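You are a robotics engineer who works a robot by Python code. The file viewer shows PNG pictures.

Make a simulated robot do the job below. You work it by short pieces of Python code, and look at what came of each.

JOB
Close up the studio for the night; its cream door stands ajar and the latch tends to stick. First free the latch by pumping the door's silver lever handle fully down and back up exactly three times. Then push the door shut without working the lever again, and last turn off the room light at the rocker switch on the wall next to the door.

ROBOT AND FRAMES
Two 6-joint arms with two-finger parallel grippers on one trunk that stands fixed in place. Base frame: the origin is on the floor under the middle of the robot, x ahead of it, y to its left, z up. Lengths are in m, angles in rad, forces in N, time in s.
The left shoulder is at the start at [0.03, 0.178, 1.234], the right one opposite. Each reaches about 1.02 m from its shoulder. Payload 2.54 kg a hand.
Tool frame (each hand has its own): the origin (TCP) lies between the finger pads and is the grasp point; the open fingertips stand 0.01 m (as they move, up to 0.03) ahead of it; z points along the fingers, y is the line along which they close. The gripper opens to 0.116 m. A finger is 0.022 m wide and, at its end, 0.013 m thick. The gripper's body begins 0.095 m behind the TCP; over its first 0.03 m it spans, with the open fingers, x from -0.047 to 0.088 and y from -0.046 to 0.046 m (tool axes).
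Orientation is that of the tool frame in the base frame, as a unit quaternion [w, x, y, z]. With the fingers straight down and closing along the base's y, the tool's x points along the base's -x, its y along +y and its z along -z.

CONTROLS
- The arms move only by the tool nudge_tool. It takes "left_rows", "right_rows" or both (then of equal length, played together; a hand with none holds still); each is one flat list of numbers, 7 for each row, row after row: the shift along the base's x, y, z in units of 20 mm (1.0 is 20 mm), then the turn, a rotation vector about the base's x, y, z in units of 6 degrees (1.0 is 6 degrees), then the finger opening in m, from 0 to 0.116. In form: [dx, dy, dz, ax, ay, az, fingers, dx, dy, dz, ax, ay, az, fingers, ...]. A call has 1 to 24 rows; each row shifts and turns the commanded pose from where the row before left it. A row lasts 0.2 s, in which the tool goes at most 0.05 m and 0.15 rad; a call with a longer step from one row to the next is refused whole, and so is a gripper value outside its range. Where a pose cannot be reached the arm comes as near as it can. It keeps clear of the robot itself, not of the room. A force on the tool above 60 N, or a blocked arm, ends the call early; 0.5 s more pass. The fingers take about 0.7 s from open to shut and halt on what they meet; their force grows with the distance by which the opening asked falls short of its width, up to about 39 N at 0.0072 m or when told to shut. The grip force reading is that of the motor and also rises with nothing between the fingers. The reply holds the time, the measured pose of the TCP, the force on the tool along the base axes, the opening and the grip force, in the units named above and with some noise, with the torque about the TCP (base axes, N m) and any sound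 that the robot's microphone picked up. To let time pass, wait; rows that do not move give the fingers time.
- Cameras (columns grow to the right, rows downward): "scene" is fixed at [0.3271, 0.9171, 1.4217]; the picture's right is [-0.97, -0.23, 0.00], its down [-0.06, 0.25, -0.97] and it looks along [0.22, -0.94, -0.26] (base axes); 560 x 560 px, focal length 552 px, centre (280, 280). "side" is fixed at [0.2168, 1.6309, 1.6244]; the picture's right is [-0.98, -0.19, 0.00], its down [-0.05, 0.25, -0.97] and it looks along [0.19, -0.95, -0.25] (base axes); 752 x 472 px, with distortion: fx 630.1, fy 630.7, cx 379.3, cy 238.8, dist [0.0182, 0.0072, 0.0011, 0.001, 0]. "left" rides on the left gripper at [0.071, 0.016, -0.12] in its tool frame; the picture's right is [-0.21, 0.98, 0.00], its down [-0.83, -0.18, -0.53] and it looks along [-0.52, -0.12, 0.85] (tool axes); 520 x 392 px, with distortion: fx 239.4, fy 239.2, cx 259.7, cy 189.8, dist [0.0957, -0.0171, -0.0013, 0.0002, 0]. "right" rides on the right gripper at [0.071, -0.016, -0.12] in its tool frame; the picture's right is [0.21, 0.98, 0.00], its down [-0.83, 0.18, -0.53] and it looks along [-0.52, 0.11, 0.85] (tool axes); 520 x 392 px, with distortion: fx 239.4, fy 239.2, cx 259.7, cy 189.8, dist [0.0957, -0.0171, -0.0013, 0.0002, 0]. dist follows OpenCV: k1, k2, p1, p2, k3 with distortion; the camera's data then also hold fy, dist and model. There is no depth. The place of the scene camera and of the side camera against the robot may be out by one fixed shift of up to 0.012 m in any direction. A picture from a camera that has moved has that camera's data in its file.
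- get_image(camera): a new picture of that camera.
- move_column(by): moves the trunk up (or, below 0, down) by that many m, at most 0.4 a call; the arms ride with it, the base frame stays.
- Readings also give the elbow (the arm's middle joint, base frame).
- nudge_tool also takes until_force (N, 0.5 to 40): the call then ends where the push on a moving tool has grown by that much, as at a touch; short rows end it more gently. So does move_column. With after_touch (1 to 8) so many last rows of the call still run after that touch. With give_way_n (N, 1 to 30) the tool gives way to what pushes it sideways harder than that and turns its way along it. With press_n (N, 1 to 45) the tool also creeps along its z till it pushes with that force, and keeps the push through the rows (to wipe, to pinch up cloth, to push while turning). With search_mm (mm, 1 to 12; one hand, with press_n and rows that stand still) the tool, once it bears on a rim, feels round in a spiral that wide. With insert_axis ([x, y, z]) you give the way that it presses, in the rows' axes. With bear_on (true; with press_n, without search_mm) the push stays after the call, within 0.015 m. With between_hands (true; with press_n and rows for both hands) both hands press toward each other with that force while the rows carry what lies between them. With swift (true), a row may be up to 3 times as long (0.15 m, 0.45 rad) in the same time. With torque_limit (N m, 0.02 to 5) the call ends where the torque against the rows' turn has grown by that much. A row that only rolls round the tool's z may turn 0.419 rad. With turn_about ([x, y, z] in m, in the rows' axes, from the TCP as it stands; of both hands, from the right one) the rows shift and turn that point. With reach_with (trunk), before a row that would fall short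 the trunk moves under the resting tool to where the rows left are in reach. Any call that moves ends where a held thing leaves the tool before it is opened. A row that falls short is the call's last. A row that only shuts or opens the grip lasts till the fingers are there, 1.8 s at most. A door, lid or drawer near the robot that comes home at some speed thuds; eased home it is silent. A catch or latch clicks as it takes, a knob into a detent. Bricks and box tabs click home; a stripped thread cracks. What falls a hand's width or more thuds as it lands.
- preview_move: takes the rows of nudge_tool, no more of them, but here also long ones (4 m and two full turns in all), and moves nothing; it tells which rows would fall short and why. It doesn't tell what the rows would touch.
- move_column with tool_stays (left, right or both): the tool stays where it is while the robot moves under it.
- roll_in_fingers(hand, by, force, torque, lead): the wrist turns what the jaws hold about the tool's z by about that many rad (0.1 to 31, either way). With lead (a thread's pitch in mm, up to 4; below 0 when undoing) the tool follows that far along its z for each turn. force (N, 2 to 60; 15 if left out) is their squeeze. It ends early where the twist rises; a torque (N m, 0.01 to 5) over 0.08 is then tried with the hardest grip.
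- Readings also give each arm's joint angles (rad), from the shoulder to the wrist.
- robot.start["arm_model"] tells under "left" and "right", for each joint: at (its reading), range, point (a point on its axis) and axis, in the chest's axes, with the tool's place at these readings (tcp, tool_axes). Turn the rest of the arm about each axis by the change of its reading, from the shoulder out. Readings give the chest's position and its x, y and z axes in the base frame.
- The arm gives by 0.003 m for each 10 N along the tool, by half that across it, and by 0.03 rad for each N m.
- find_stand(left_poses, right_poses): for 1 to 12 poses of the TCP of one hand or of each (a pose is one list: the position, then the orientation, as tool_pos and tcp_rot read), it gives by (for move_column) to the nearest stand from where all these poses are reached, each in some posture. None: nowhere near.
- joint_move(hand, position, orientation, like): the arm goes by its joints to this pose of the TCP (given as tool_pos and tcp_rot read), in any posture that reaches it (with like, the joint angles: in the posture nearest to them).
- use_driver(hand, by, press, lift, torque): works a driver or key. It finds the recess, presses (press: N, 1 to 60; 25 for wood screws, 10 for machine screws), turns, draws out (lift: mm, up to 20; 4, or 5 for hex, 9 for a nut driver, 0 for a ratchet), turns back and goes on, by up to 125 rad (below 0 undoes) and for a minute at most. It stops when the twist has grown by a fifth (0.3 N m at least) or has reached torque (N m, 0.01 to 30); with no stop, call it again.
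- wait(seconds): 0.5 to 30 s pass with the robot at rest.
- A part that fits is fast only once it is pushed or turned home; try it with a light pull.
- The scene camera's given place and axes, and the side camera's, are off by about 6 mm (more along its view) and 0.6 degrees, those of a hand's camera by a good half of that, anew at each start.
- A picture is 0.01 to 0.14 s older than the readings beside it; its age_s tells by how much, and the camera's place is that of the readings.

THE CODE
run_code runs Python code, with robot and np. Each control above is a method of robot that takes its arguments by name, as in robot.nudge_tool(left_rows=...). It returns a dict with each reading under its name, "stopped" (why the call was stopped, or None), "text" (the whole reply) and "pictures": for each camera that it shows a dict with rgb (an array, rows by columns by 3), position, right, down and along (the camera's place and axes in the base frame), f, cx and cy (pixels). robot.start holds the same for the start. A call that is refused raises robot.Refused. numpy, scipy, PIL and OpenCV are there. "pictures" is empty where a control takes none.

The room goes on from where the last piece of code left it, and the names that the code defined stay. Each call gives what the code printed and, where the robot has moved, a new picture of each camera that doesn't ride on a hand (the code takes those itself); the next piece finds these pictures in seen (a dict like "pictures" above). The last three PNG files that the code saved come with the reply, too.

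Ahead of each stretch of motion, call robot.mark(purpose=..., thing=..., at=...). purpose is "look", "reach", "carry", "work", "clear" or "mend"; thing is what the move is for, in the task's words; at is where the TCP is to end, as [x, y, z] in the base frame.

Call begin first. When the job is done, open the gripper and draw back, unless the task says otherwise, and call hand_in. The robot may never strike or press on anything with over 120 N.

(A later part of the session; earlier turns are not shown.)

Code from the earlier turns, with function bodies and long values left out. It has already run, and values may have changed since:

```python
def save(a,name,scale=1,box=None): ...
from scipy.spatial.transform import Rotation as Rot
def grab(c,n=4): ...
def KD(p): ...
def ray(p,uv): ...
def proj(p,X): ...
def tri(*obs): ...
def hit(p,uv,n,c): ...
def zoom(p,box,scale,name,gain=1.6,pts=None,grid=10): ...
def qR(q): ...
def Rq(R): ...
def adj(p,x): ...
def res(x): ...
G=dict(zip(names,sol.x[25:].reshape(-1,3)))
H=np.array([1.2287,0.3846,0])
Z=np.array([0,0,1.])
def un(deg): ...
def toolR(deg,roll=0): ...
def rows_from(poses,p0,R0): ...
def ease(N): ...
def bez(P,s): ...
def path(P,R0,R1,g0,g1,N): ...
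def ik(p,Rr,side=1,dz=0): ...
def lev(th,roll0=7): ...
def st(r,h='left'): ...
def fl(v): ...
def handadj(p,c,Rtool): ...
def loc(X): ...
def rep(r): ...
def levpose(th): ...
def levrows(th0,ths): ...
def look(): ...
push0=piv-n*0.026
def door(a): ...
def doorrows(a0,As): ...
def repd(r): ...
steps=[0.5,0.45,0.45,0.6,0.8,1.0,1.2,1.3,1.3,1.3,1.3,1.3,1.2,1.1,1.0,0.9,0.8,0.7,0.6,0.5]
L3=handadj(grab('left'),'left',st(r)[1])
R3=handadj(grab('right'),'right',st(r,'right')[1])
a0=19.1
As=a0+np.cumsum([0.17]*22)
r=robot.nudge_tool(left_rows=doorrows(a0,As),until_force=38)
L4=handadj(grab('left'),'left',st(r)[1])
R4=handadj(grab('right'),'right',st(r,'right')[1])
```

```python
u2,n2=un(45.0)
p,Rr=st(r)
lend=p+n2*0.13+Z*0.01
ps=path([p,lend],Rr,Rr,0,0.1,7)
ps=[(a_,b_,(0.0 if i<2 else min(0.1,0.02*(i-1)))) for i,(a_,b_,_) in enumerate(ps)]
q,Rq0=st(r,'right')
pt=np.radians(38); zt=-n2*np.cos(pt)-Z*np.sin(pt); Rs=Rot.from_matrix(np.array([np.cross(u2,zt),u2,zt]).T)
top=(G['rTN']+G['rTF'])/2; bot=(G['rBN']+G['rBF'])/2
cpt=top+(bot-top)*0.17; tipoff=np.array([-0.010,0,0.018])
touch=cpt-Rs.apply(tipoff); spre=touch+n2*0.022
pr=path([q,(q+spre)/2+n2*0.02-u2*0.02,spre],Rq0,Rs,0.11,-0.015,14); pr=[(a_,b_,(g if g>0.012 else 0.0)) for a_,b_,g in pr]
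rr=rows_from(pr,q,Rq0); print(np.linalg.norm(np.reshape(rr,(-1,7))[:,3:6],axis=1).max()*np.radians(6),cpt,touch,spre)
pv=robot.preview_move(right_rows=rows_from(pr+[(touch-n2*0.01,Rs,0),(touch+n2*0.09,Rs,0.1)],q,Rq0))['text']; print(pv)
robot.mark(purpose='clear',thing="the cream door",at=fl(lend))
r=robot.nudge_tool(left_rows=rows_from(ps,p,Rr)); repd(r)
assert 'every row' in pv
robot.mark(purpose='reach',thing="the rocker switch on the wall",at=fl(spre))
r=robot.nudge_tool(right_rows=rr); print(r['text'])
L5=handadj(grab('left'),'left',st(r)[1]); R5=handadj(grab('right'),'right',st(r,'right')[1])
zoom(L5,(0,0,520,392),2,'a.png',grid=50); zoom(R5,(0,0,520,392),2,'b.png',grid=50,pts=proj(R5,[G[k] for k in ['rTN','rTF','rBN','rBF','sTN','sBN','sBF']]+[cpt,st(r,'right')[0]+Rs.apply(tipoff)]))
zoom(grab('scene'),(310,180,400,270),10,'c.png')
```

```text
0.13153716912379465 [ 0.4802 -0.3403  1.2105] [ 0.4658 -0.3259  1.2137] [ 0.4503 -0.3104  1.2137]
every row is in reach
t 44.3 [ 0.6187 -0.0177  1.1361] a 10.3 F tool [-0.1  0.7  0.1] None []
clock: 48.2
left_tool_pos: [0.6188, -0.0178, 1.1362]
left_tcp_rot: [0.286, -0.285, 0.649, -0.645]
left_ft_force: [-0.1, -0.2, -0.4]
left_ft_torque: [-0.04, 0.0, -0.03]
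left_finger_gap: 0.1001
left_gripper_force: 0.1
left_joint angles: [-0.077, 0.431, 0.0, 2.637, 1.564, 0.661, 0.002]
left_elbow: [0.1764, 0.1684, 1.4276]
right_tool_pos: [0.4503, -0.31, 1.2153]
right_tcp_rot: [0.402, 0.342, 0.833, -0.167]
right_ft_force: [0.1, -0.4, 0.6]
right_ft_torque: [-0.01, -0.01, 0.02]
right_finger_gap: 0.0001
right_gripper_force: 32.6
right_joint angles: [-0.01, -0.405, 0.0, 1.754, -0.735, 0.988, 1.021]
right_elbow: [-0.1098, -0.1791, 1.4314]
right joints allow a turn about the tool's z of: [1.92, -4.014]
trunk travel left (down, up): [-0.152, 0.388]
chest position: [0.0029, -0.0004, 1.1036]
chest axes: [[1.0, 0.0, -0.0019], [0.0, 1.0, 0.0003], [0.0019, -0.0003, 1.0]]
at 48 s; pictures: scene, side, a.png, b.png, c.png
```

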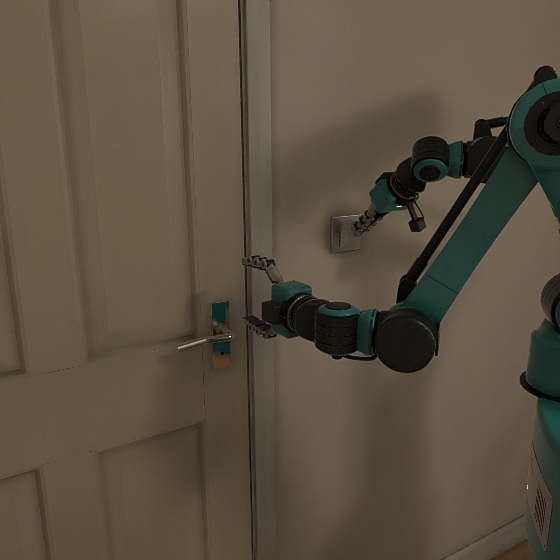

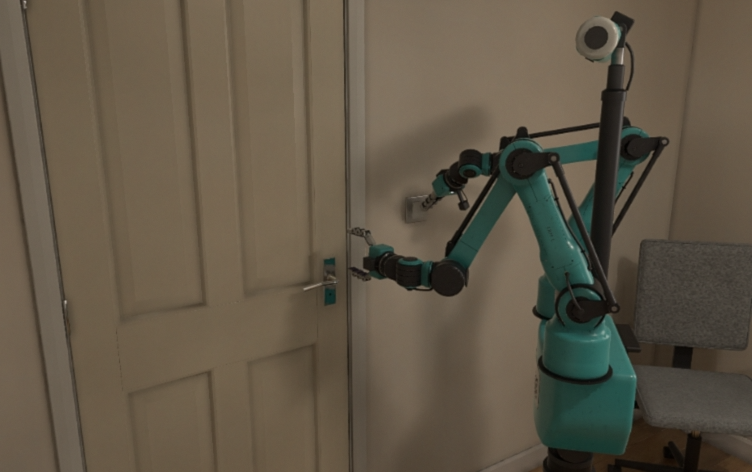

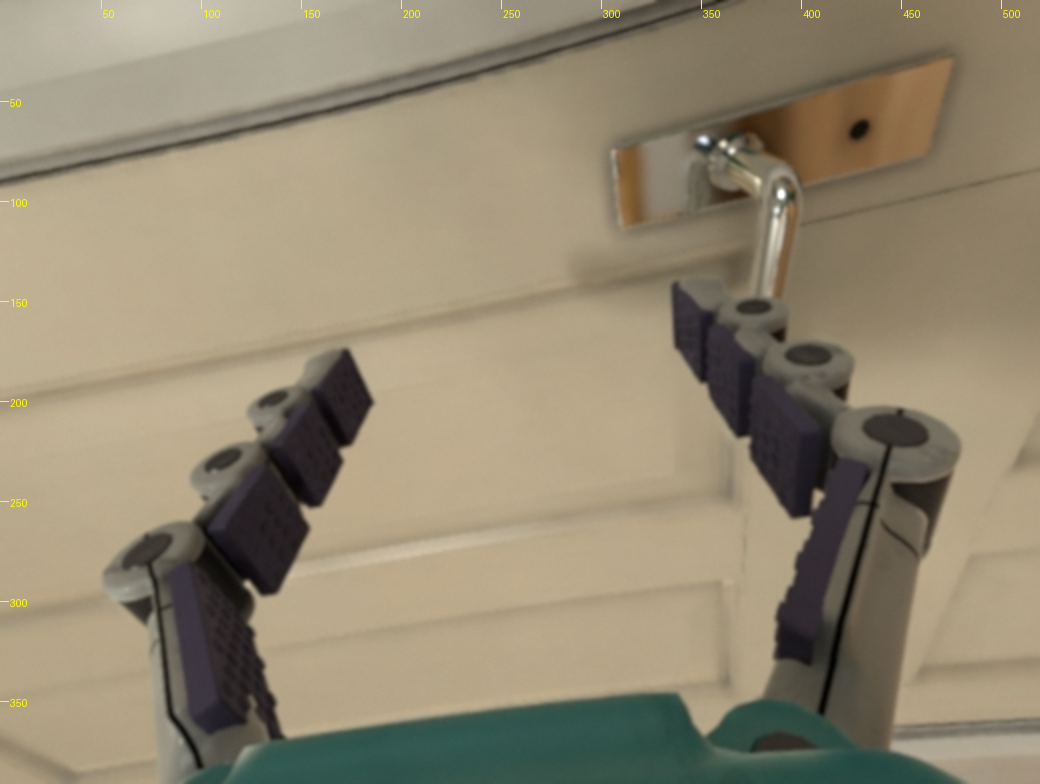

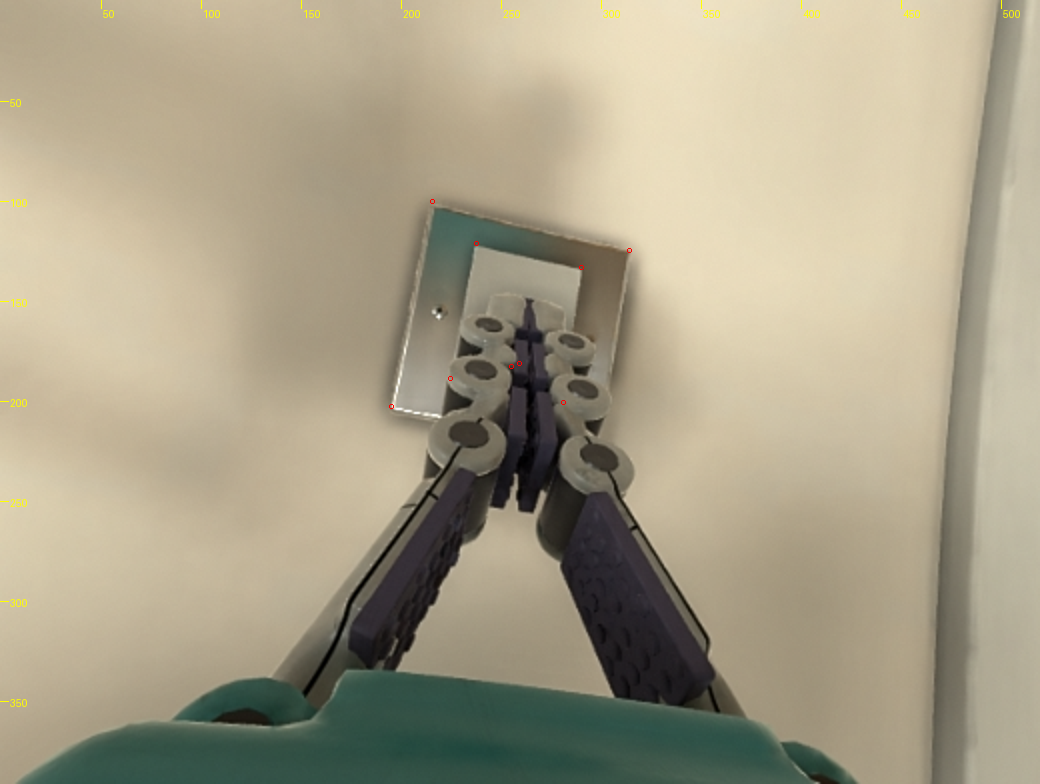

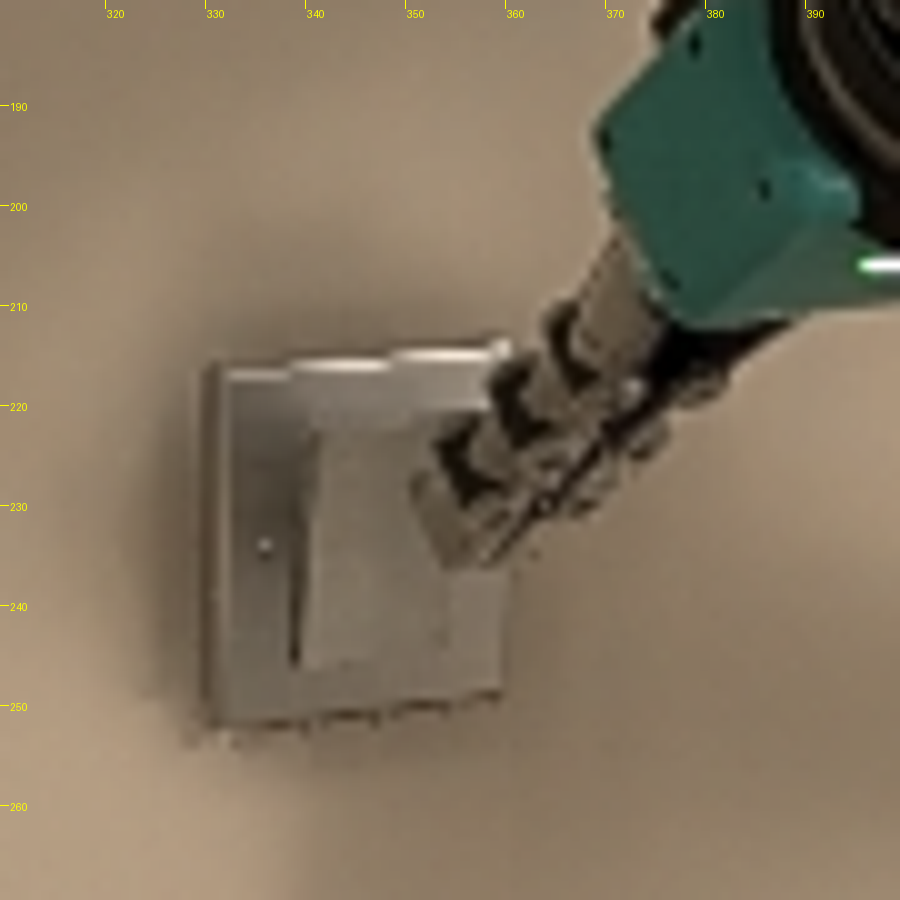

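```python
q,Rq0=st(r,'right')
b0=grab('scene')['rgb'].mean()
ds=np.cumsum([0.004,0.005,0.005,0.004,0.003]+[0.002]*8)
robot.mark(purpose='work',thing="the rocker switch on the wall",at=fl(touch-n2*0.005))
r=robot.nudge_tool(right_rows=rows_from([(q-n2*d,Rq0,0.0) for d in ds],q,Rq0),until_force=9); print(r['text'])
print('went',(q-st(r,'right')[0])@n2)
s6=grab('scene'); print(b0,s6['rgb'].mean())
zoom(s6,(310,180,400,270),10,'c.png',gain=2.5); zoom(grab('right'),(130,50,390,280),4,'b.png',grid=50)
```

```text
clock: 50.2
left_tool_pos: [0.6187, -0.0176, 1.1363]
left_tcp_rot: [0.286, -0.285, 0.649, -0.645]
left_ft_force: [-0.1, -0.1, -0.7]
left_ft_torque: [-0.01, 0.0, 0.01]
left_finger_gap: 0.1001
left_gripper_force: 0.1
left_joint angles: [-0.077, 0.433, 0.0, 2.637, 1.564, 0.661, 0.002]
left_elbow: [0.1786, 0.1655, 1.4246]
right_tool_pos: [0.4629, -0.3234, 1.2155]
right_tcp_rot: [0.404, 0.343, 0.831, -0.167]
right_ft_force: [-3.3, 1.6, 1.8]
right_ft_torque: [-0.05, 0.01, -0.01]
right_finger_gap: 0.0001
right_gripper_force: 33.0
right_joint angles: [0.033, -0.36, 0.0, 1.775, -0.716, 0.96, 0.988]
right_elbow: [-0.095, -0.1728, 1.4336]
right joints allow a turn about the tool's z of: [1.92, -4.014]
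trunk travel left (down, up): [-0.152, 0.388]
chest position: [0.0024, -0.0001, 1.1036]
chest axes: [[1.0, -0.0001, -0.0013], [0.0001, 1.0, -0.0001], [0.0013, 0.0001, 1.0]]
heard: click
stopped in row 8 (right hand): the force on the tool changed by as much as was asked; the commanded pose now lies on the row's line, as far along as the tool got
went 0.018384776310850254
77.52591916454081 56.697498405612244
at 50 s; pictures: scene, side, c.png, b.png
```

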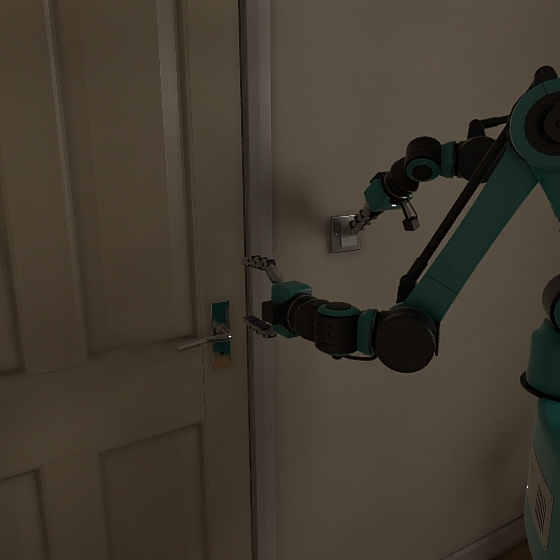

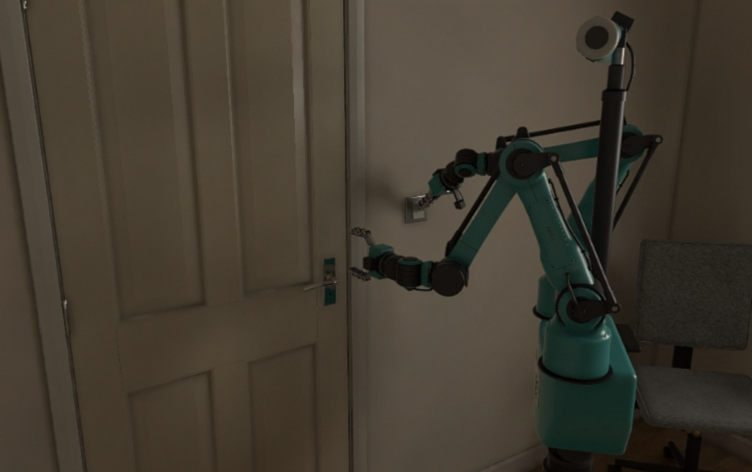

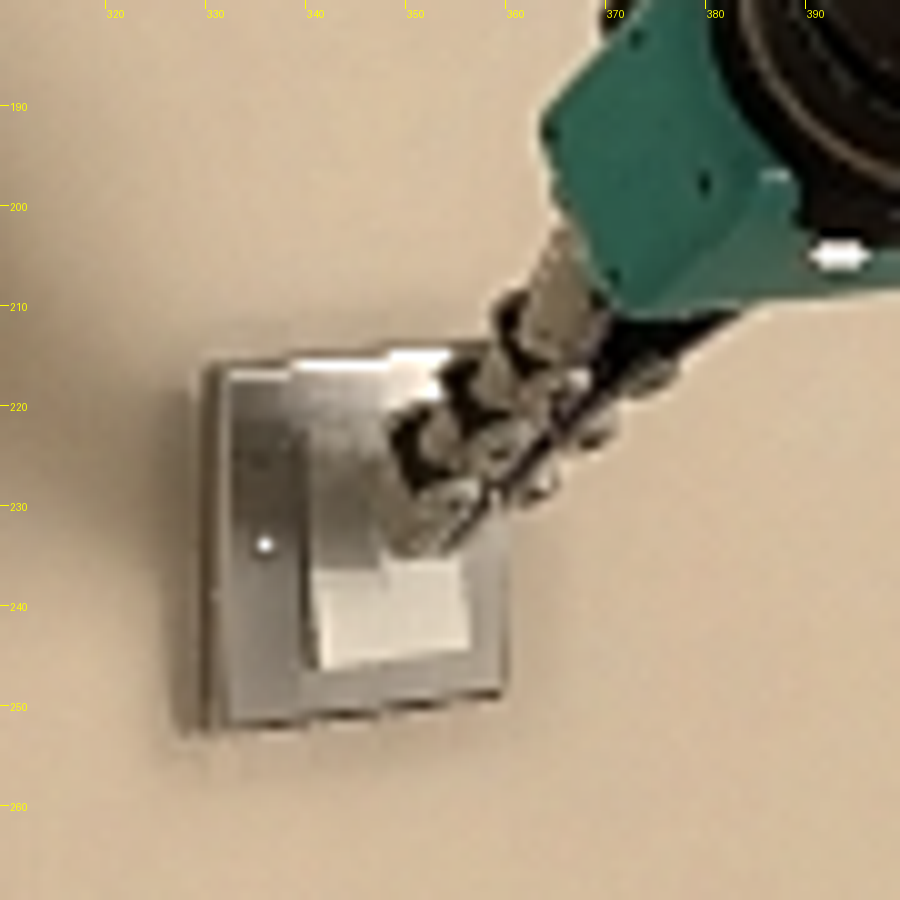

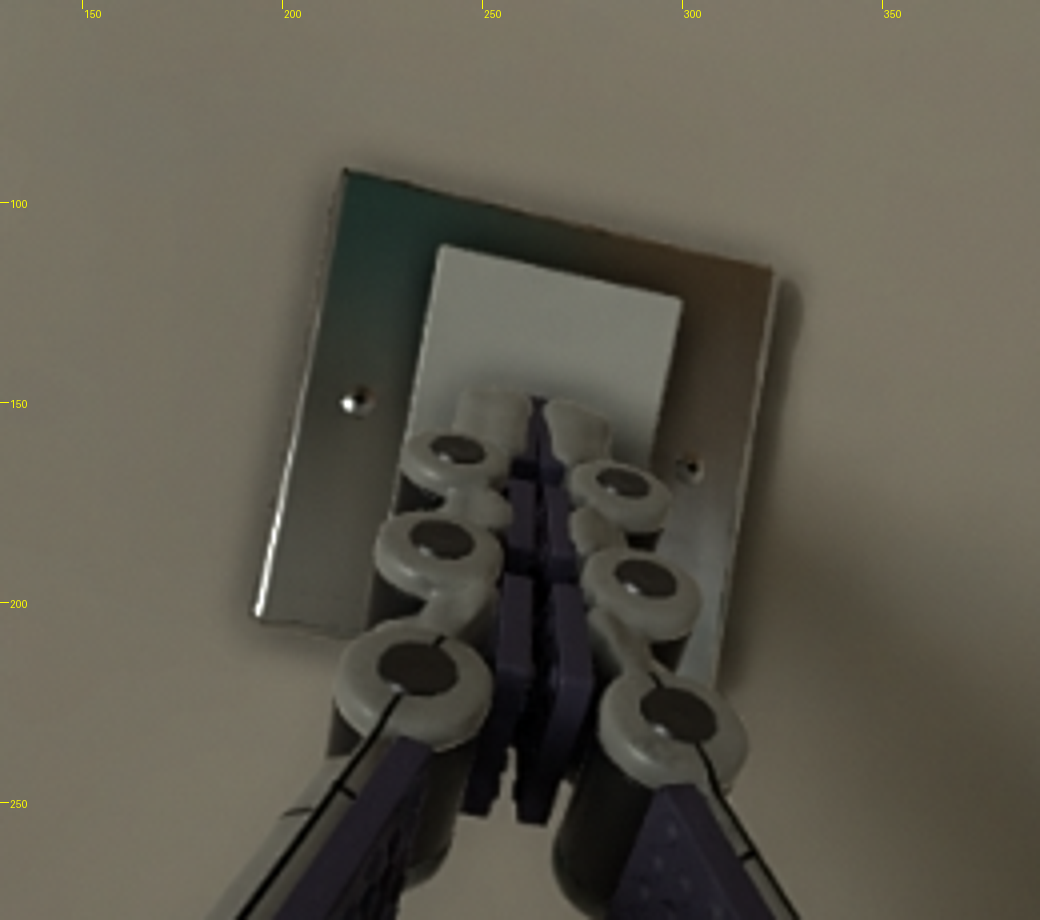

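```python
q,Rq0=st(r,'right')
rend=q+n2*0.11+u2*0.025+Z*0.02
ps=path([q,rend],Rq0,Rq0,0,0,8)
ps=[(a_,b_,(0.0 if i<2 else min(0.1,0.02*(i-1)))) for i,(a_,b_,_) in enumerate(ps)]
rr=rows_from(ps,q,Rq0)
pv=robot.preview_move(right_rows=rr)['text']; print(pv); assert 'every row' in pv
robot.mark(purpose='clear',thing="the rocker switch on the wall",at=fl(rend))
r=robot.nudge_tool(right_rows=rr); print(r['text'])
s7=grab('scene'); print(s7['rgb'].mean())
zoom(s7,(160,190,400,390),4,'c.png',gain=2.5,grid=50); zoom(grab('right'),(0,0,520,392),2,'b.png',grid=50,gain=2.5); zoom(grab('left'),(0,0,520,392),2,'a.png',grid=50,gain=2.5)
```

```text
every row is in reach
clock: 52.2
left_tool_pos: [0.619, -0.0177, 1.1361]
left_tcp_rot: [0.286, -0.285, 0.649, -0.644]
left_ft_force: [0.0, -0.5, 0.0]
left_ft_torque: [0.02, 0.02, -0.01]
left_finger_gap: 0.1001
left_gripper_force: 0.0
left_joint angles: [-0.077, 0.433, 0.0, 2.637, 1.564, 0.661, 0.002]
left_elbow: [0.1786, 0.1655, 1.4246]
right_tool_pos: [0.4035, -0.2291, 1.2364]
right_tcp_rot: [0.405, 0.343, 0.83, -0.17]
right_ft_force: [-0.4, -0.1, 0.0]
right_ft_torque: [0.01, 0.0, -0.05]
right_finger_gap: 0.0995
right_gripper_force: 0.2
right_joint angles: [-0.354, -0.517, 0.0, 1.644, -0.866, 1.236, 1.292]
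right_elbow: [-0.1343, -0.2391, 1.4119]
right joints allow a turn about the tool's z of: [1.571, -4.189]
trunk travel left (down, up): [-0.152, 0.388]
chest position: [0.0029, -0.0003, 1.1036]
chest axes: [[1.0, 0.0, -0.0019], [0.0, 1.0, 0.0002], [0.0019, -0.0002, 1.0]]
56.68858737244898
at 52 s; pictures: scene, side, c.png, b.png, a.png
```

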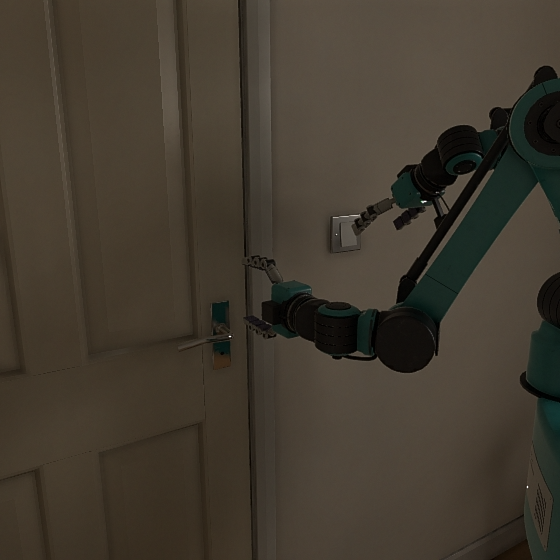

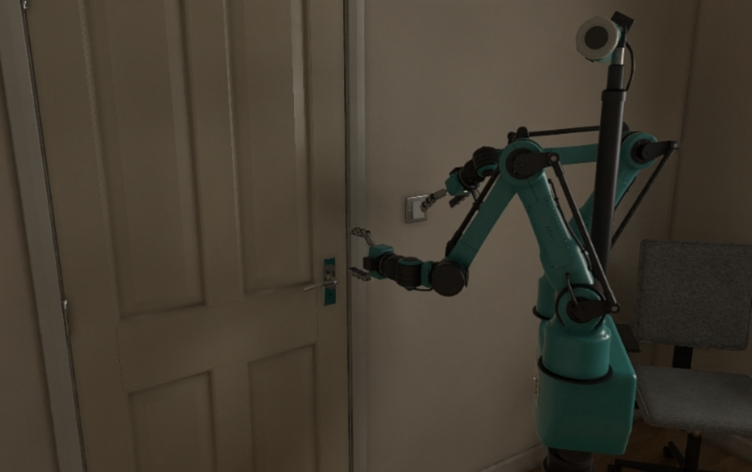

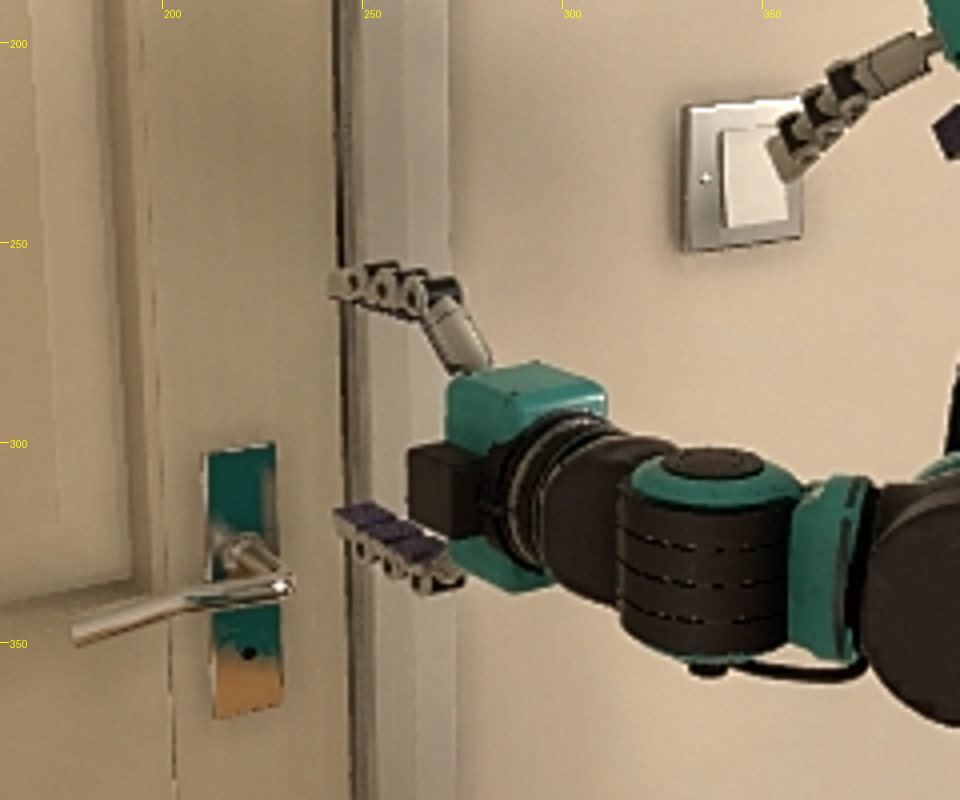

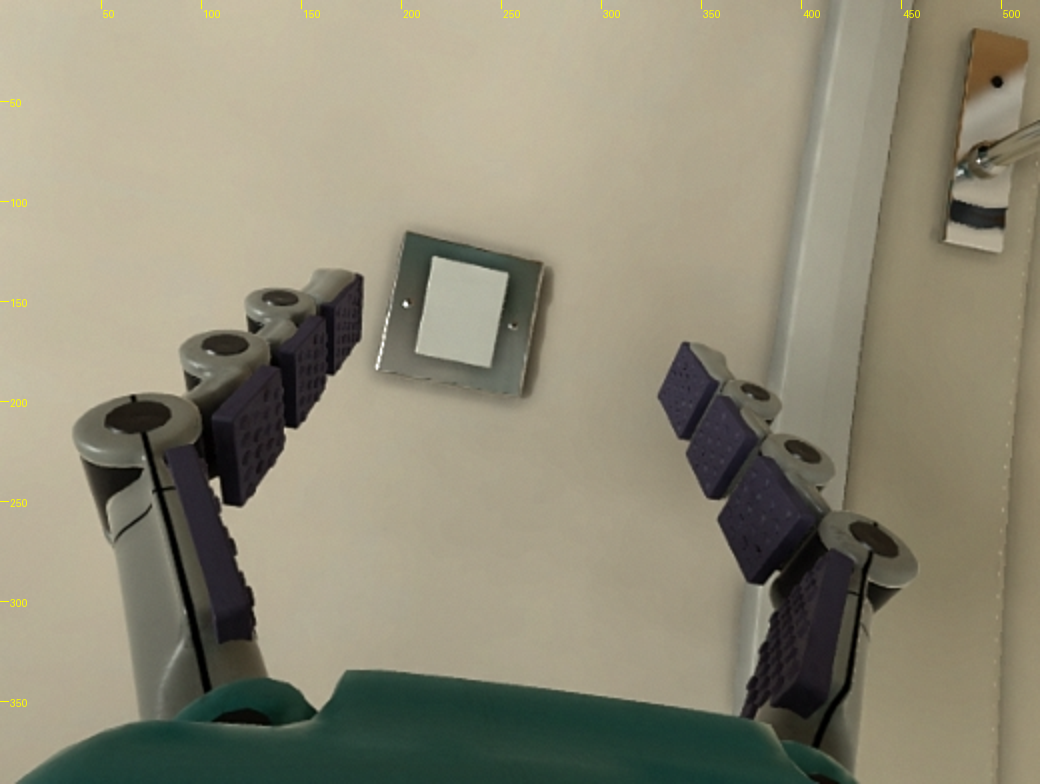

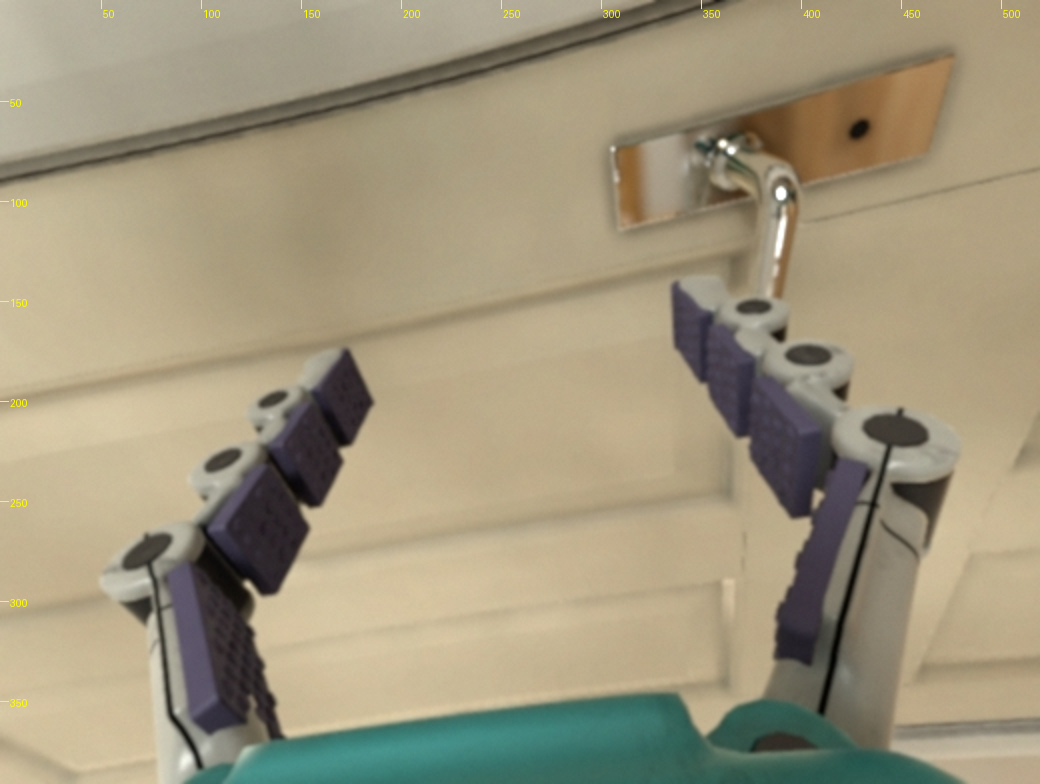

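Request:
hand_in()

```text
Handed in.
```

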